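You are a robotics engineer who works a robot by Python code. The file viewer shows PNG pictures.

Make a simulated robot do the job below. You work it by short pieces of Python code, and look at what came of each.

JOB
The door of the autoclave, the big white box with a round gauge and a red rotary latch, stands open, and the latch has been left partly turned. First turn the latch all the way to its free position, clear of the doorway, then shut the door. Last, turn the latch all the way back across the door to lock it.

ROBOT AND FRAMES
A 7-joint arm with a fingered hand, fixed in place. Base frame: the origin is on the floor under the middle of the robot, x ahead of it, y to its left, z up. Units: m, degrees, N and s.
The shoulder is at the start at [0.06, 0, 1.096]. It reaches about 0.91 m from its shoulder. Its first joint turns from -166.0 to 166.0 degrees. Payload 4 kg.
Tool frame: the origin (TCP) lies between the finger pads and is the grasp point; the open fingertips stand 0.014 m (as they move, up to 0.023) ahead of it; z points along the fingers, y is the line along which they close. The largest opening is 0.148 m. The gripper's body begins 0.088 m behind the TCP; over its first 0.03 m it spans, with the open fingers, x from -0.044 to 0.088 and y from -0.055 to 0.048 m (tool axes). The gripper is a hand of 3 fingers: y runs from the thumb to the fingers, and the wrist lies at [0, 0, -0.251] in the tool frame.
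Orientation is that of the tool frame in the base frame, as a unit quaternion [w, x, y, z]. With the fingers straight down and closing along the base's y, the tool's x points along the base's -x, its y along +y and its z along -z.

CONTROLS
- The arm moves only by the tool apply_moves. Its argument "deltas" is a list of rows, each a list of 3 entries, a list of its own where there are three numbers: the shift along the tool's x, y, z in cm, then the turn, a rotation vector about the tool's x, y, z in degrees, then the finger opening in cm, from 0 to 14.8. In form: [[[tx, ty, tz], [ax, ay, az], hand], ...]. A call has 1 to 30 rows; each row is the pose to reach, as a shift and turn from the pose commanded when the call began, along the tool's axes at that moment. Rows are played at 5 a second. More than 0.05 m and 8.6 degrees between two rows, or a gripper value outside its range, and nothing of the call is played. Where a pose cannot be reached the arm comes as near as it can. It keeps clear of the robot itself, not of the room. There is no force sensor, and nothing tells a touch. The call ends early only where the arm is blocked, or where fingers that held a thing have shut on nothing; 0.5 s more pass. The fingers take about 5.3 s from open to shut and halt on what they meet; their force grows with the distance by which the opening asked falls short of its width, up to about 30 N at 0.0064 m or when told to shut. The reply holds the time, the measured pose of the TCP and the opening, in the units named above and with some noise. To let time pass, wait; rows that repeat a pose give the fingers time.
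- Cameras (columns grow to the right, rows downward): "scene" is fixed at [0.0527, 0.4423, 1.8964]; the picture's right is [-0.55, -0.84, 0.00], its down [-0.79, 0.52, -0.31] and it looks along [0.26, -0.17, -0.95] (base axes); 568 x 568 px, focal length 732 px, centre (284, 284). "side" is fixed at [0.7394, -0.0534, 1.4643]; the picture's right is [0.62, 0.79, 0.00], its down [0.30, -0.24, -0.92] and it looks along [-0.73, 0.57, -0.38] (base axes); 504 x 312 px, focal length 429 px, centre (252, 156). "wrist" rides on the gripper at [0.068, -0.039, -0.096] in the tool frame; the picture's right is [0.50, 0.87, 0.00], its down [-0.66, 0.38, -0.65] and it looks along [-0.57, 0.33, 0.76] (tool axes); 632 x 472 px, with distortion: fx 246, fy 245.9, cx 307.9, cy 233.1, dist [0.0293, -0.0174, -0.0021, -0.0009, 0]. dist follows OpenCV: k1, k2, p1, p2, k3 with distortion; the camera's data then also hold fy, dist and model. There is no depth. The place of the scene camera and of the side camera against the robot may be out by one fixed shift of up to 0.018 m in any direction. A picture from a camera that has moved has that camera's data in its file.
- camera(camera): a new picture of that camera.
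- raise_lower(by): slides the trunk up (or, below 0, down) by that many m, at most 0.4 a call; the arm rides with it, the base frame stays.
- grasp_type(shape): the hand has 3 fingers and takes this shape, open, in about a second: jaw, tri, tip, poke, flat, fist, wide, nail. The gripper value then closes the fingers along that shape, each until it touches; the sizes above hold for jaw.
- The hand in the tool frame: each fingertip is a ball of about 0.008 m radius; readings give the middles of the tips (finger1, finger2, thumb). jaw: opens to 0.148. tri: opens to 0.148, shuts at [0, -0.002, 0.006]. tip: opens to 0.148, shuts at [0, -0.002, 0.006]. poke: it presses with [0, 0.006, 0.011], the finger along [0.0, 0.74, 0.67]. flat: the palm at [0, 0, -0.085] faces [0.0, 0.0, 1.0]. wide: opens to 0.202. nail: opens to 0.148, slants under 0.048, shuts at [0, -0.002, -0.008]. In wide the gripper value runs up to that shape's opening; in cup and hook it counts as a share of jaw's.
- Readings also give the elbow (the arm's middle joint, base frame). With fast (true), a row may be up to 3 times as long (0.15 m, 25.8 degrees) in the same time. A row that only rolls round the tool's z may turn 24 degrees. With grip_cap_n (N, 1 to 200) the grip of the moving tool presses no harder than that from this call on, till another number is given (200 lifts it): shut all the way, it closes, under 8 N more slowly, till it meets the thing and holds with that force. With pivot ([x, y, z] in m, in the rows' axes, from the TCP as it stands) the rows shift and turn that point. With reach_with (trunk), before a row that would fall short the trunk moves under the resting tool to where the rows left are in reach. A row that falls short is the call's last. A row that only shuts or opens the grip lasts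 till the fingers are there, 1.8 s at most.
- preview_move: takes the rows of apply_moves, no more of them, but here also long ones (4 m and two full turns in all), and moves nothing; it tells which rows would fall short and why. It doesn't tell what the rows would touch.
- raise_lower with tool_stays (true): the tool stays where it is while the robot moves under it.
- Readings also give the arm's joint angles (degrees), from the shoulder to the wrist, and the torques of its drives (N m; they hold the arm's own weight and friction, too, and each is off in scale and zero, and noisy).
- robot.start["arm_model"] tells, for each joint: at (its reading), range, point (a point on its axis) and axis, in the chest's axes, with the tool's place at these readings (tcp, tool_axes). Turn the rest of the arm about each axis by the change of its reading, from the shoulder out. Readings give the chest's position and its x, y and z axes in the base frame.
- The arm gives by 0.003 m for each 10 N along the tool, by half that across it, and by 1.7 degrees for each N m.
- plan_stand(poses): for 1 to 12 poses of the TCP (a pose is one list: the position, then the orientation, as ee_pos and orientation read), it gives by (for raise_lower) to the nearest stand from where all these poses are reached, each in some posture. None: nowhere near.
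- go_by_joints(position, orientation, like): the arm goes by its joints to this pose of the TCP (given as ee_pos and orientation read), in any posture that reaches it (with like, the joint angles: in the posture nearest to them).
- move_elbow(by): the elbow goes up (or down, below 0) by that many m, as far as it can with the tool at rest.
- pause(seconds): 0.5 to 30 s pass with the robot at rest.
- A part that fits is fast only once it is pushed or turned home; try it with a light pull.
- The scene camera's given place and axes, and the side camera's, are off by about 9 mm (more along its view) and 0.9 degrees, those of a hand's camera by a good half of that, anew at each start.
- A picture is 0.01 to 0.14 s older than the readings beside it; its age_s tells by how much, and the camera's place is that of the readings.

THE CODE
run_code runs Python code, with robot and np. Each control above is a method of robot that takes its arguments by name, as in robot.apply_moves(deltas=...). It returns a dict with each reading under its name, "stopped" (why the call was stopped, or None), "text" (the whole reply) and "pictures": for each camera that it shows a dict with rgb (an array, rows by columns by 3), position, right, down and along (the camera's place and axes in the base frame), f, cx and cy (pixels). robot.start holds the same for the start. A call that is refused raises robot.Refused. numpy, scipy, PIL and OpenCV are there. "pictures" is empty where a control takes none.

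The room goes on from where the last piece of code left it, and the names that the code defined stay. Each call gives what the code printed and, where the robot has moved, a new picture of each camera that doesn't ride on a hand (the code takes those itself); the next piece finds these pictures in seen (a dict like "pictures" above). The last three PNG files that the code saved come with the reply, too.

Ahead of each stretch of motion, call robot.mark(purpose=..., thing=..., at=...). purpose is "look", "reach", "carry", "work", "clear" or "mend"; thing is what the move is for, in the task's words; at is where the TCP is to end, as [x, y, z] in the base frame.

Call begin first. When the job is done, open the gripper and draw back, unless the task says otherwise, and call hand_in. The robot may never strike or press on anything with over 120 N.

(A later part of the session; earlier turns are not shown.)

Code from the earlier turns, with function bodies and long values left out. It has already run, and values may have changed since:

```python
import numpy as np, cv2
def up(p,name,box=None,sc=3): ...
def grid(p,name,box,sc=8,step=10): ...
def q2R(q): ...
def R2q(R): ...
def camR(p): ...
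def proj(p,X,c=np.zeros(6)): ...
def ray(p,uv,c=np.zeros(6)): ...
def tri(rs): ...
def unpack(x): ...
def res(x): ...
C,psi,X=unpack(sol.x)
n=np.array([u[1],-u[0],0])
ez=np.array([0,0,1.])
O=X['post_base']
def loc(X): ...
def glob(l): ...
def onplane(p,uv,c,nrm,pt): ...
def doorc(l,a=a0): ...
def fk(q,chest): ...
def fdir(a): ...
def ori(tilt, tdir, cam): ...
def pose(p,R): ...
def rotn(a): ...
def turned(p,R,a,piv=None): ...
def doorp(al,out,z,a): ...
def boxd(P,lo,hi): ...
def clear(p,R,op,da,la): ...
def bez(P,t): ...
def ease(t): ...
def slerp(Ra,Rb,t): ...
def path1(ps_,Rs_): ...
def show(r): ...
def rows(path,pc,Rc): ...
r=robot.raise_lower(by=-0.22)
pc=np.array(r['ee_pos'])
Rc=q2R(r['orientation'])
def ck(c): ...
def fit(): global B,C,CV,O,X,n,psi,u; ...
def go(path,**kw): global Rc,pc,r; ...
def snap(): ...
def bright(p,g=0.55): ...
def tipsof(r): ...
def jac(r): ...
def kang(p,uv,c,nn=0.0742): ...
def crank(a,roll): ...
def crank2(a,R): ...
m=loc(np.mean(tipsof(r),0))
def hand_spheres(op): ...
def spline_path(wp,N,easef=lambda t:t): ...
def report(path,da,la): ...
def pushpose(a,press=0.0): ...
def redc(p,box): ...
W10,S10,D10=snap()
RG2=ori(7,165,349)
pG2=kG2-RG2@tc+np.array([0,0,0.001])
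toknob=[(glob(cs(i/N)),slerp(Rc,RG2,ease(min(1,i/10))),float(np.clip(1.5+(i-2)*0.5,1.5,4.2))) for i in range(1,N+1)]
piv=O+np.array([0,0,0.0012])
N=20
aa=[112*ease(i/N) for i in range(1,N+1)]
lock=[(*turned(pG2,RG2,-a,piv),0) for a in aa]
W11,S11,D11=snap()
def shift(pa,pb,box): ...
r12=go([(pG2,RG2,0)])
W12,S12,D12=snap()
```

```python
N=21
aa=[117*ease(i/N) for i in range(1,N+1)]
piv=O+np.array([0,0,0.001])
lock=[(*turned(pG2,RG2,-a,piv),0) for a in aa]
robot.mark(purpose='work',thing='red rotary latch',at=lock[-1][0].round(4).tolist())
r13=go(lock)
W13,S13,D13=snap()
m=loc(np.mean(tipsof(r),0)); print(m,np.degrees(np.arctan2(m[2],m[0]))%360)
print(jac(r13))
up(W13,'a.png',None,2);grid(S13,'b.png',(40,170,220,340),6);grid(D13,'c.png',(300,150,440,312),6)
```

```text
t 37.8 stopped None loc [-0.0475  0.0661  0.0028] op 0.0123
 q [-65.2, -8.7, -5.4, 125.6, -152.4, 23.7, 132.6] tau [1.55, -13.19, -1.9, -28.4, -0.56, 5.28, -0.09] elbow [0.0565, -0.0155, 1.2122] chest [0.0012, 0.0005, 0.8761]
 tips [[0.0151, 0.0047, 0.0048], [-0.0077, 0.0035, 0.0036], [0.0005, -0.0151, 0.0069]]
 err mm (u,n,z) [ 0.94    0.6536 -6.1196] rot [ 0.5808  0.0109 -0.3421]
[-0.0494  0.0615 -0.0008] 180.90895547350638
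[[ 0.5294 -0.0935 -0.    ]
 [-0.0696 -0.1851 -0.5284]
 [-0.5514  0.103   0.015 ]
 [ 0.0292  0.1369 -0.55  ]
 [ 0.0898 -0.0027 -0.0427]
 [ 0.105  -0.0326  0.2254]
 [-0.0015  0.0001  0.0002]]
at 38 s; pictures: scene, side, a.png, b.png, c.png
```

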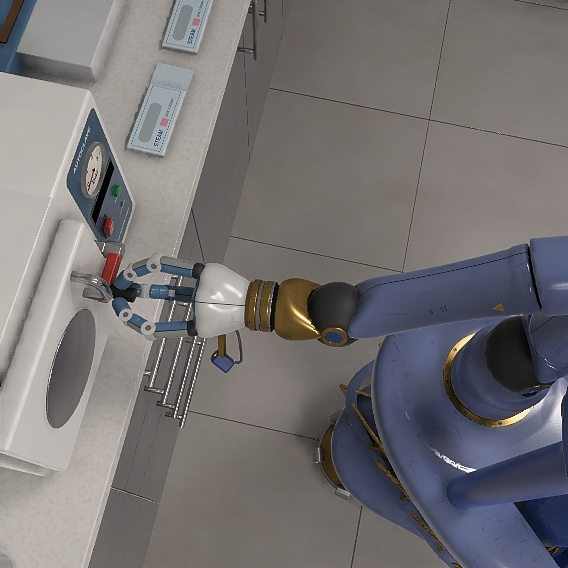

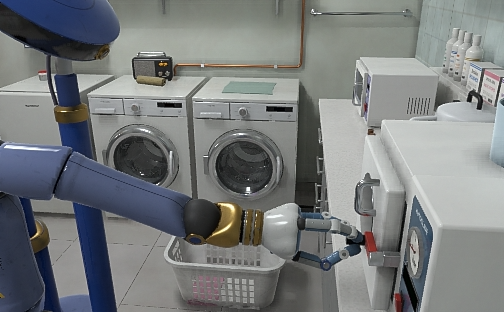

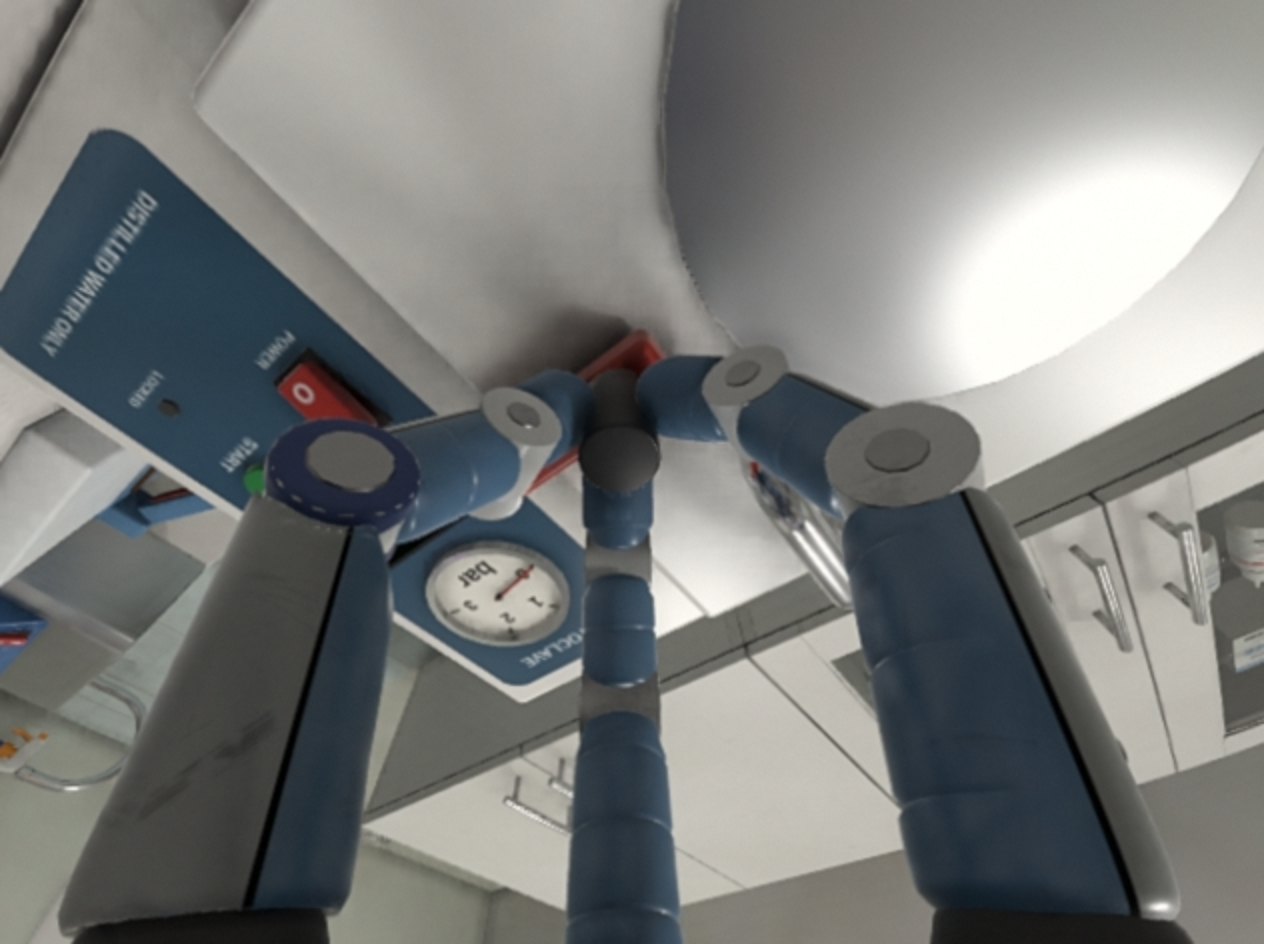

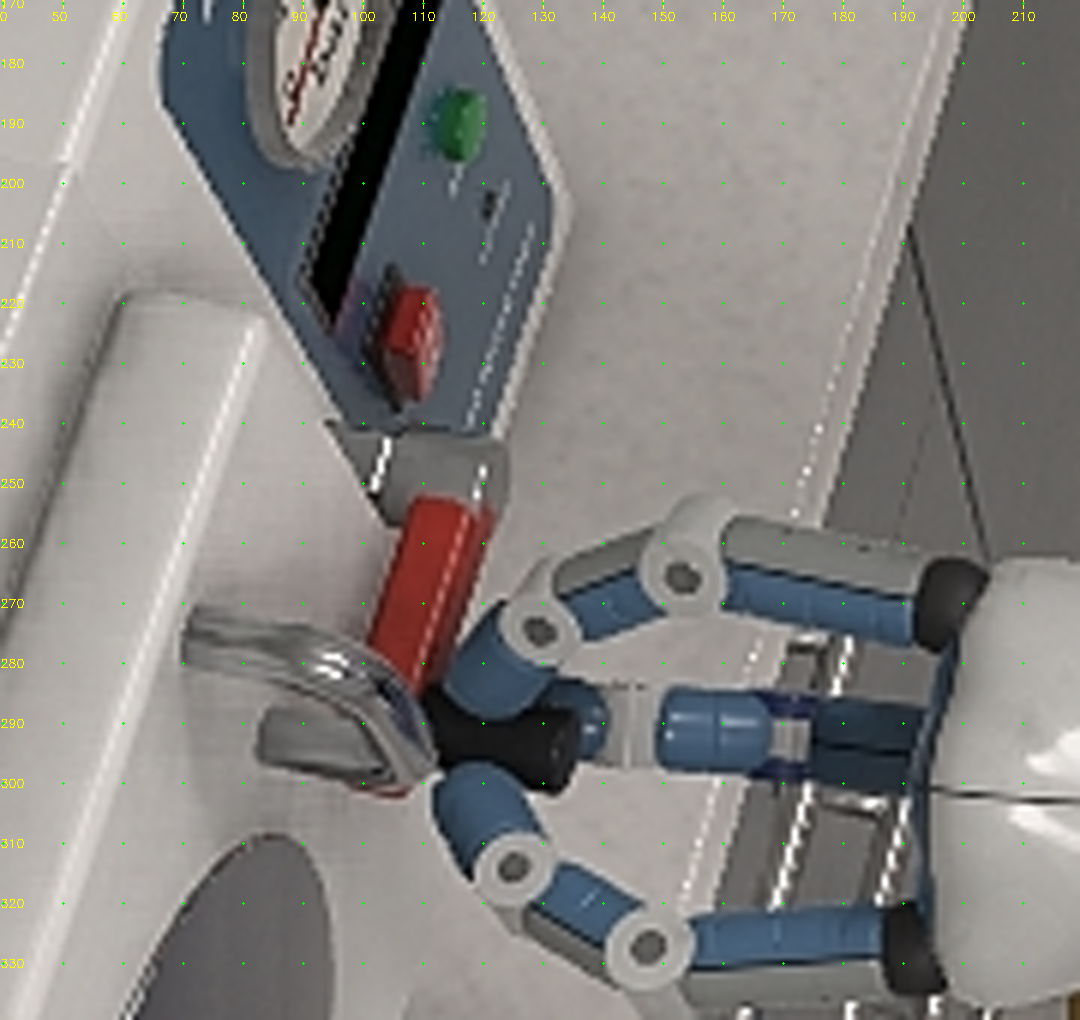

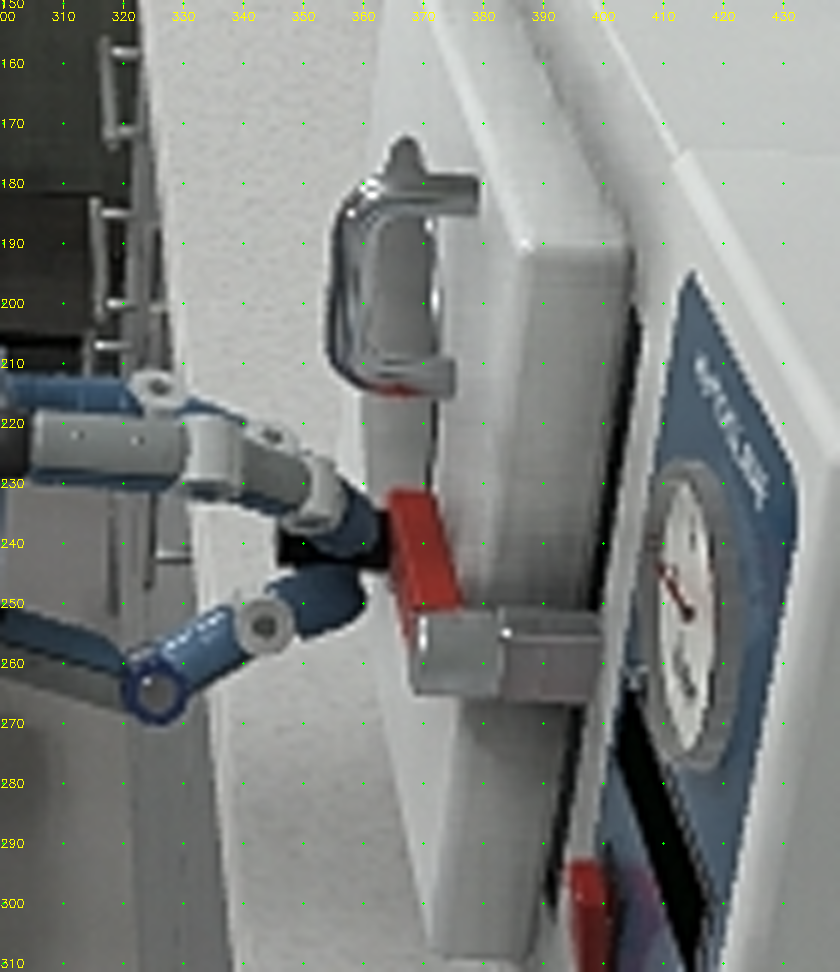

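```python
print(kang(W13,(309.7,229),'wrist'),loc(tri([ray(S13,(133,294.3),C['scene']),ray(D13,(345.7,238.8),C['side'])])))
pr=turned(pG2,RG2,-110.5,piv)[0]; Rr=Rc.copy()
pend=pr+0.10*n+0.04*ez
back=[(pr+0.10*t*n+0.04*t*t*ez,Rr,op) for t,op in zip((.1,.25,.43,.62,.79,.92,1),(3.6,4.1,4.6,5.2,5.8,6.4,7.0))]
report([(pr,Rr,3.6)]+back,0,180)
pa=[(pr,Rr,2.0),(pr,Rr,3.6)]+back
t_=robot.preview_move(deltas=rows(pa,pc,Rc))['text']; print(t_)
assert 'every row is in reach' in t_
robot.mark(purpose='clear',thing='red rotary latch',at=pend.round(4).tolist())
r14=go(pa)
W14,S14,D14=snap()
print(shift(D13,D14,(366,226,382,268)),shift(D10,D14,(350,172,395,208)))
up(W14,'a.png',None,2);grid(S14,'b.png',(40,170,220,340),6);grid(D14,'c.png',(300,150,440,312),6)
```

```text
(array([-0.0509,  0.0742, -0.0003]), np.float64(0.050903668620841884), np.float64(180.30751695280247)) [-0.0495  0.0744 -0.0002]
[-0.049   0.0654  0.0034] 3.6 sh 0.366 pole 0.284 {'door': 19, 'handle': 17, 'box': 38, 'counter': 103, 'lever': 10, 'knob': 7}
[-0.049   0.0754  0.0038] 3.6 sh 0.359 pole 0.275 {'door': 29, 'handle': 20, 'box': 48, 'counter': 106, 'lever': 17, 'knob': 7}
[-0.049   0.0904  0.0059] 4.1 sh 0.349 pole 0.262 {'door': 44, 'handle': 24, 'box': 63, 'counter': 113, 'lever': 32, 'knob': 12}
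[-0.049   0.1084  0.0108] 4.6 sh 0.339 pole 0.246 {'door': 61, 'handle': 36, 'box': 81, 'counter': 122, 'lever': 51, 'knob': 25}
[-0.049   0.1274  0.0188] 5.2 sh 0.332 pole 0.229 {'door': 80, 'handle': 51, 'box': 99, 'counter': 134, 'lever': 69, 'knob': 42}
[-0.049   0.1444  0.0284] 5.8 sh 0.328 pole 0.215 {'door': 96, 'handle': 68, 'box': 116, 'counter': 149, 'lever': 86, 'knob': 59}
[-0.049   0.1574  0.0373] 6.4 sh 0.327 pole 0.204 {'door': 109, 'handle': 81, 'box': 129, 'counter': 162, 'lever': 100, 'knob': 72}
[-0.049   0.1654  0.0434] 7.0 sh 0.327 pole 0.198 {'door': 117, 'handle': 90, 'box': 136, 'counter': 170, 'lever': 108, 'knob': 80}
every row is in reach
fingertips at the last pose, as now bent (base frame): [[0.291, 0.383, 1.111], [0.308, 0.369, 1.12], [0.308, 0.37, 1.099]]
t 40.8 stopped None loc [-0.0487  0.1653  0.0412] op 0.0687
 q [-57.2, -28.0, 6.4, 133.9, -126.0, 16.6, 110.0] tau [-0.03, -0.61, -1.7, -12.43, -0.13, 0.42, -0.03] elbow [-0.0133, -0.1044, 1.1914] chest [-0.0007, 0.0008, 0.876]
 tips [[0.0373, 0.0207, 0.0063], [-0.0372, 0.021, 0.0064], [0.0, -0.0418, 0.0057]]
 err mm (u,n,z) [ 0.329  -0.1282 -2.1858] rot [-0.0065 -0.1285  0.1468]
(0.98076155812406, array([-0.017 , -0.2062], dtype=float32)) (0.9978165129097871, array([-0.0222,  0.0067], dtype=float32))
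at 41 s; pictures: scene, side, a.png, b.png, c.png
```

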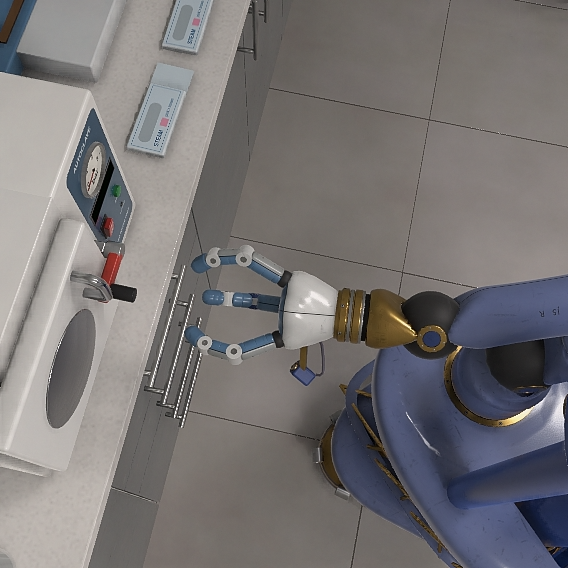

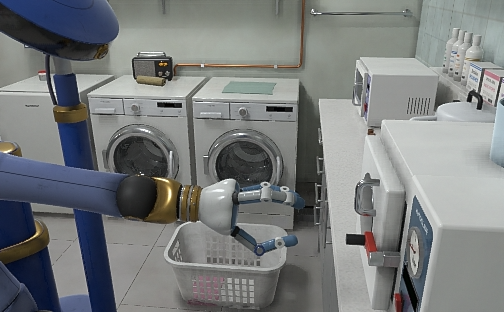

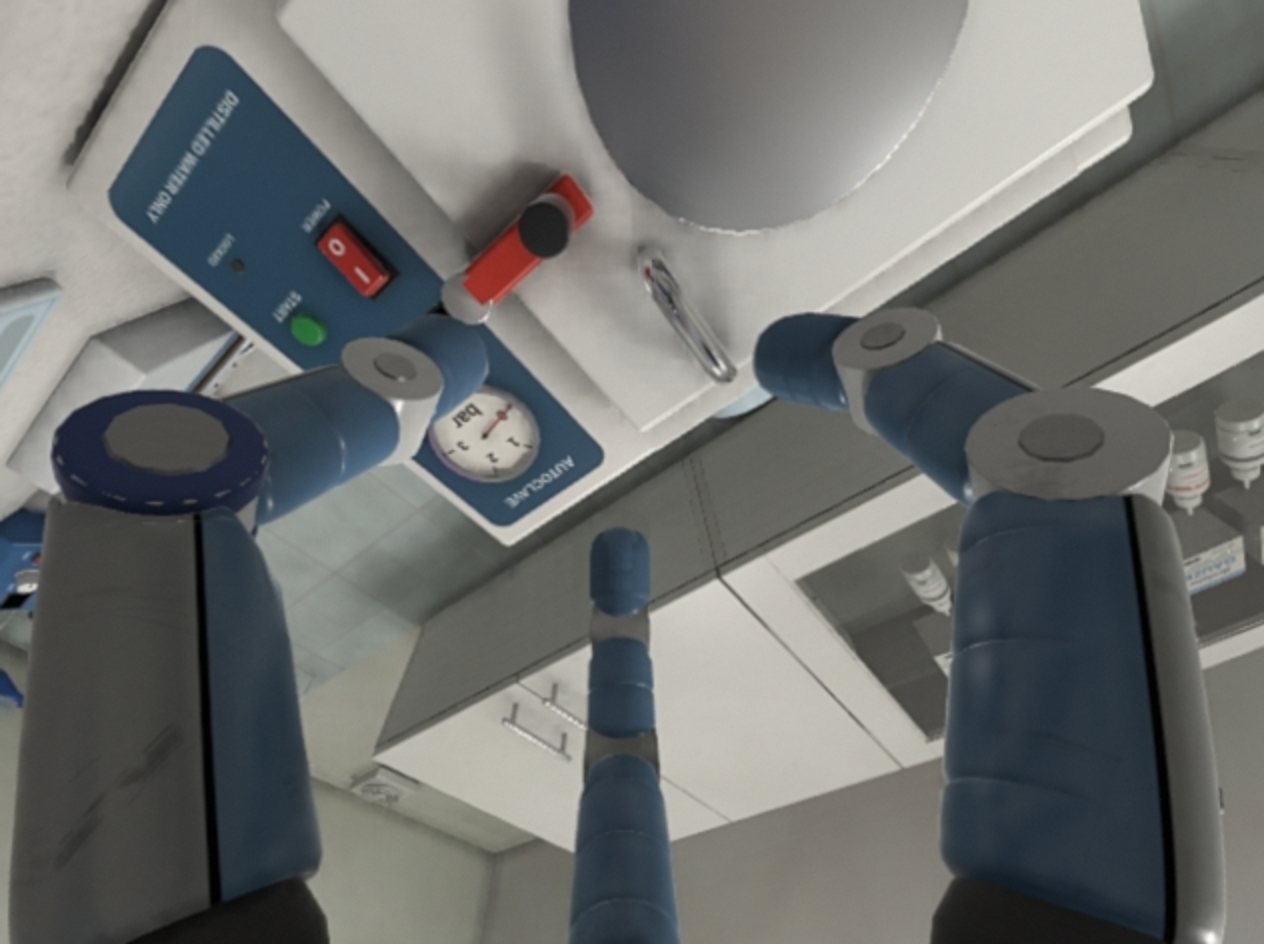

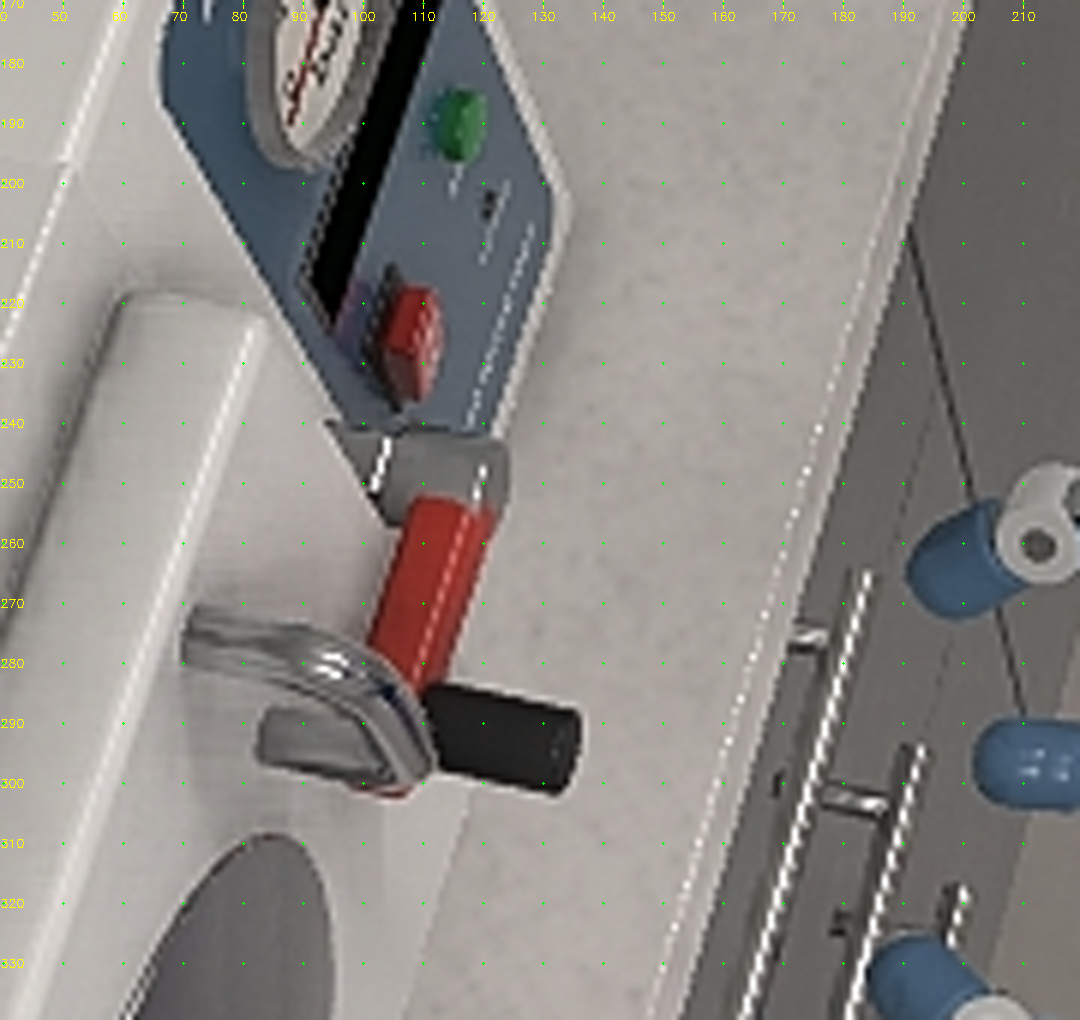

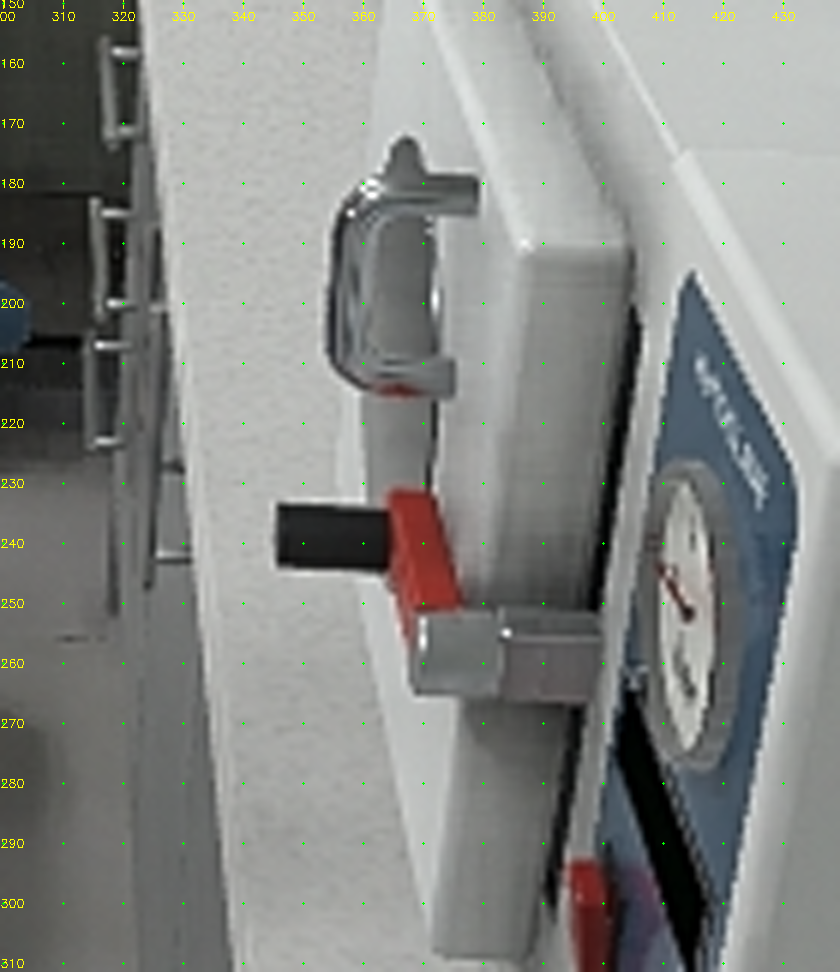

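Request:
hand_in()

```text
Handed in.
```

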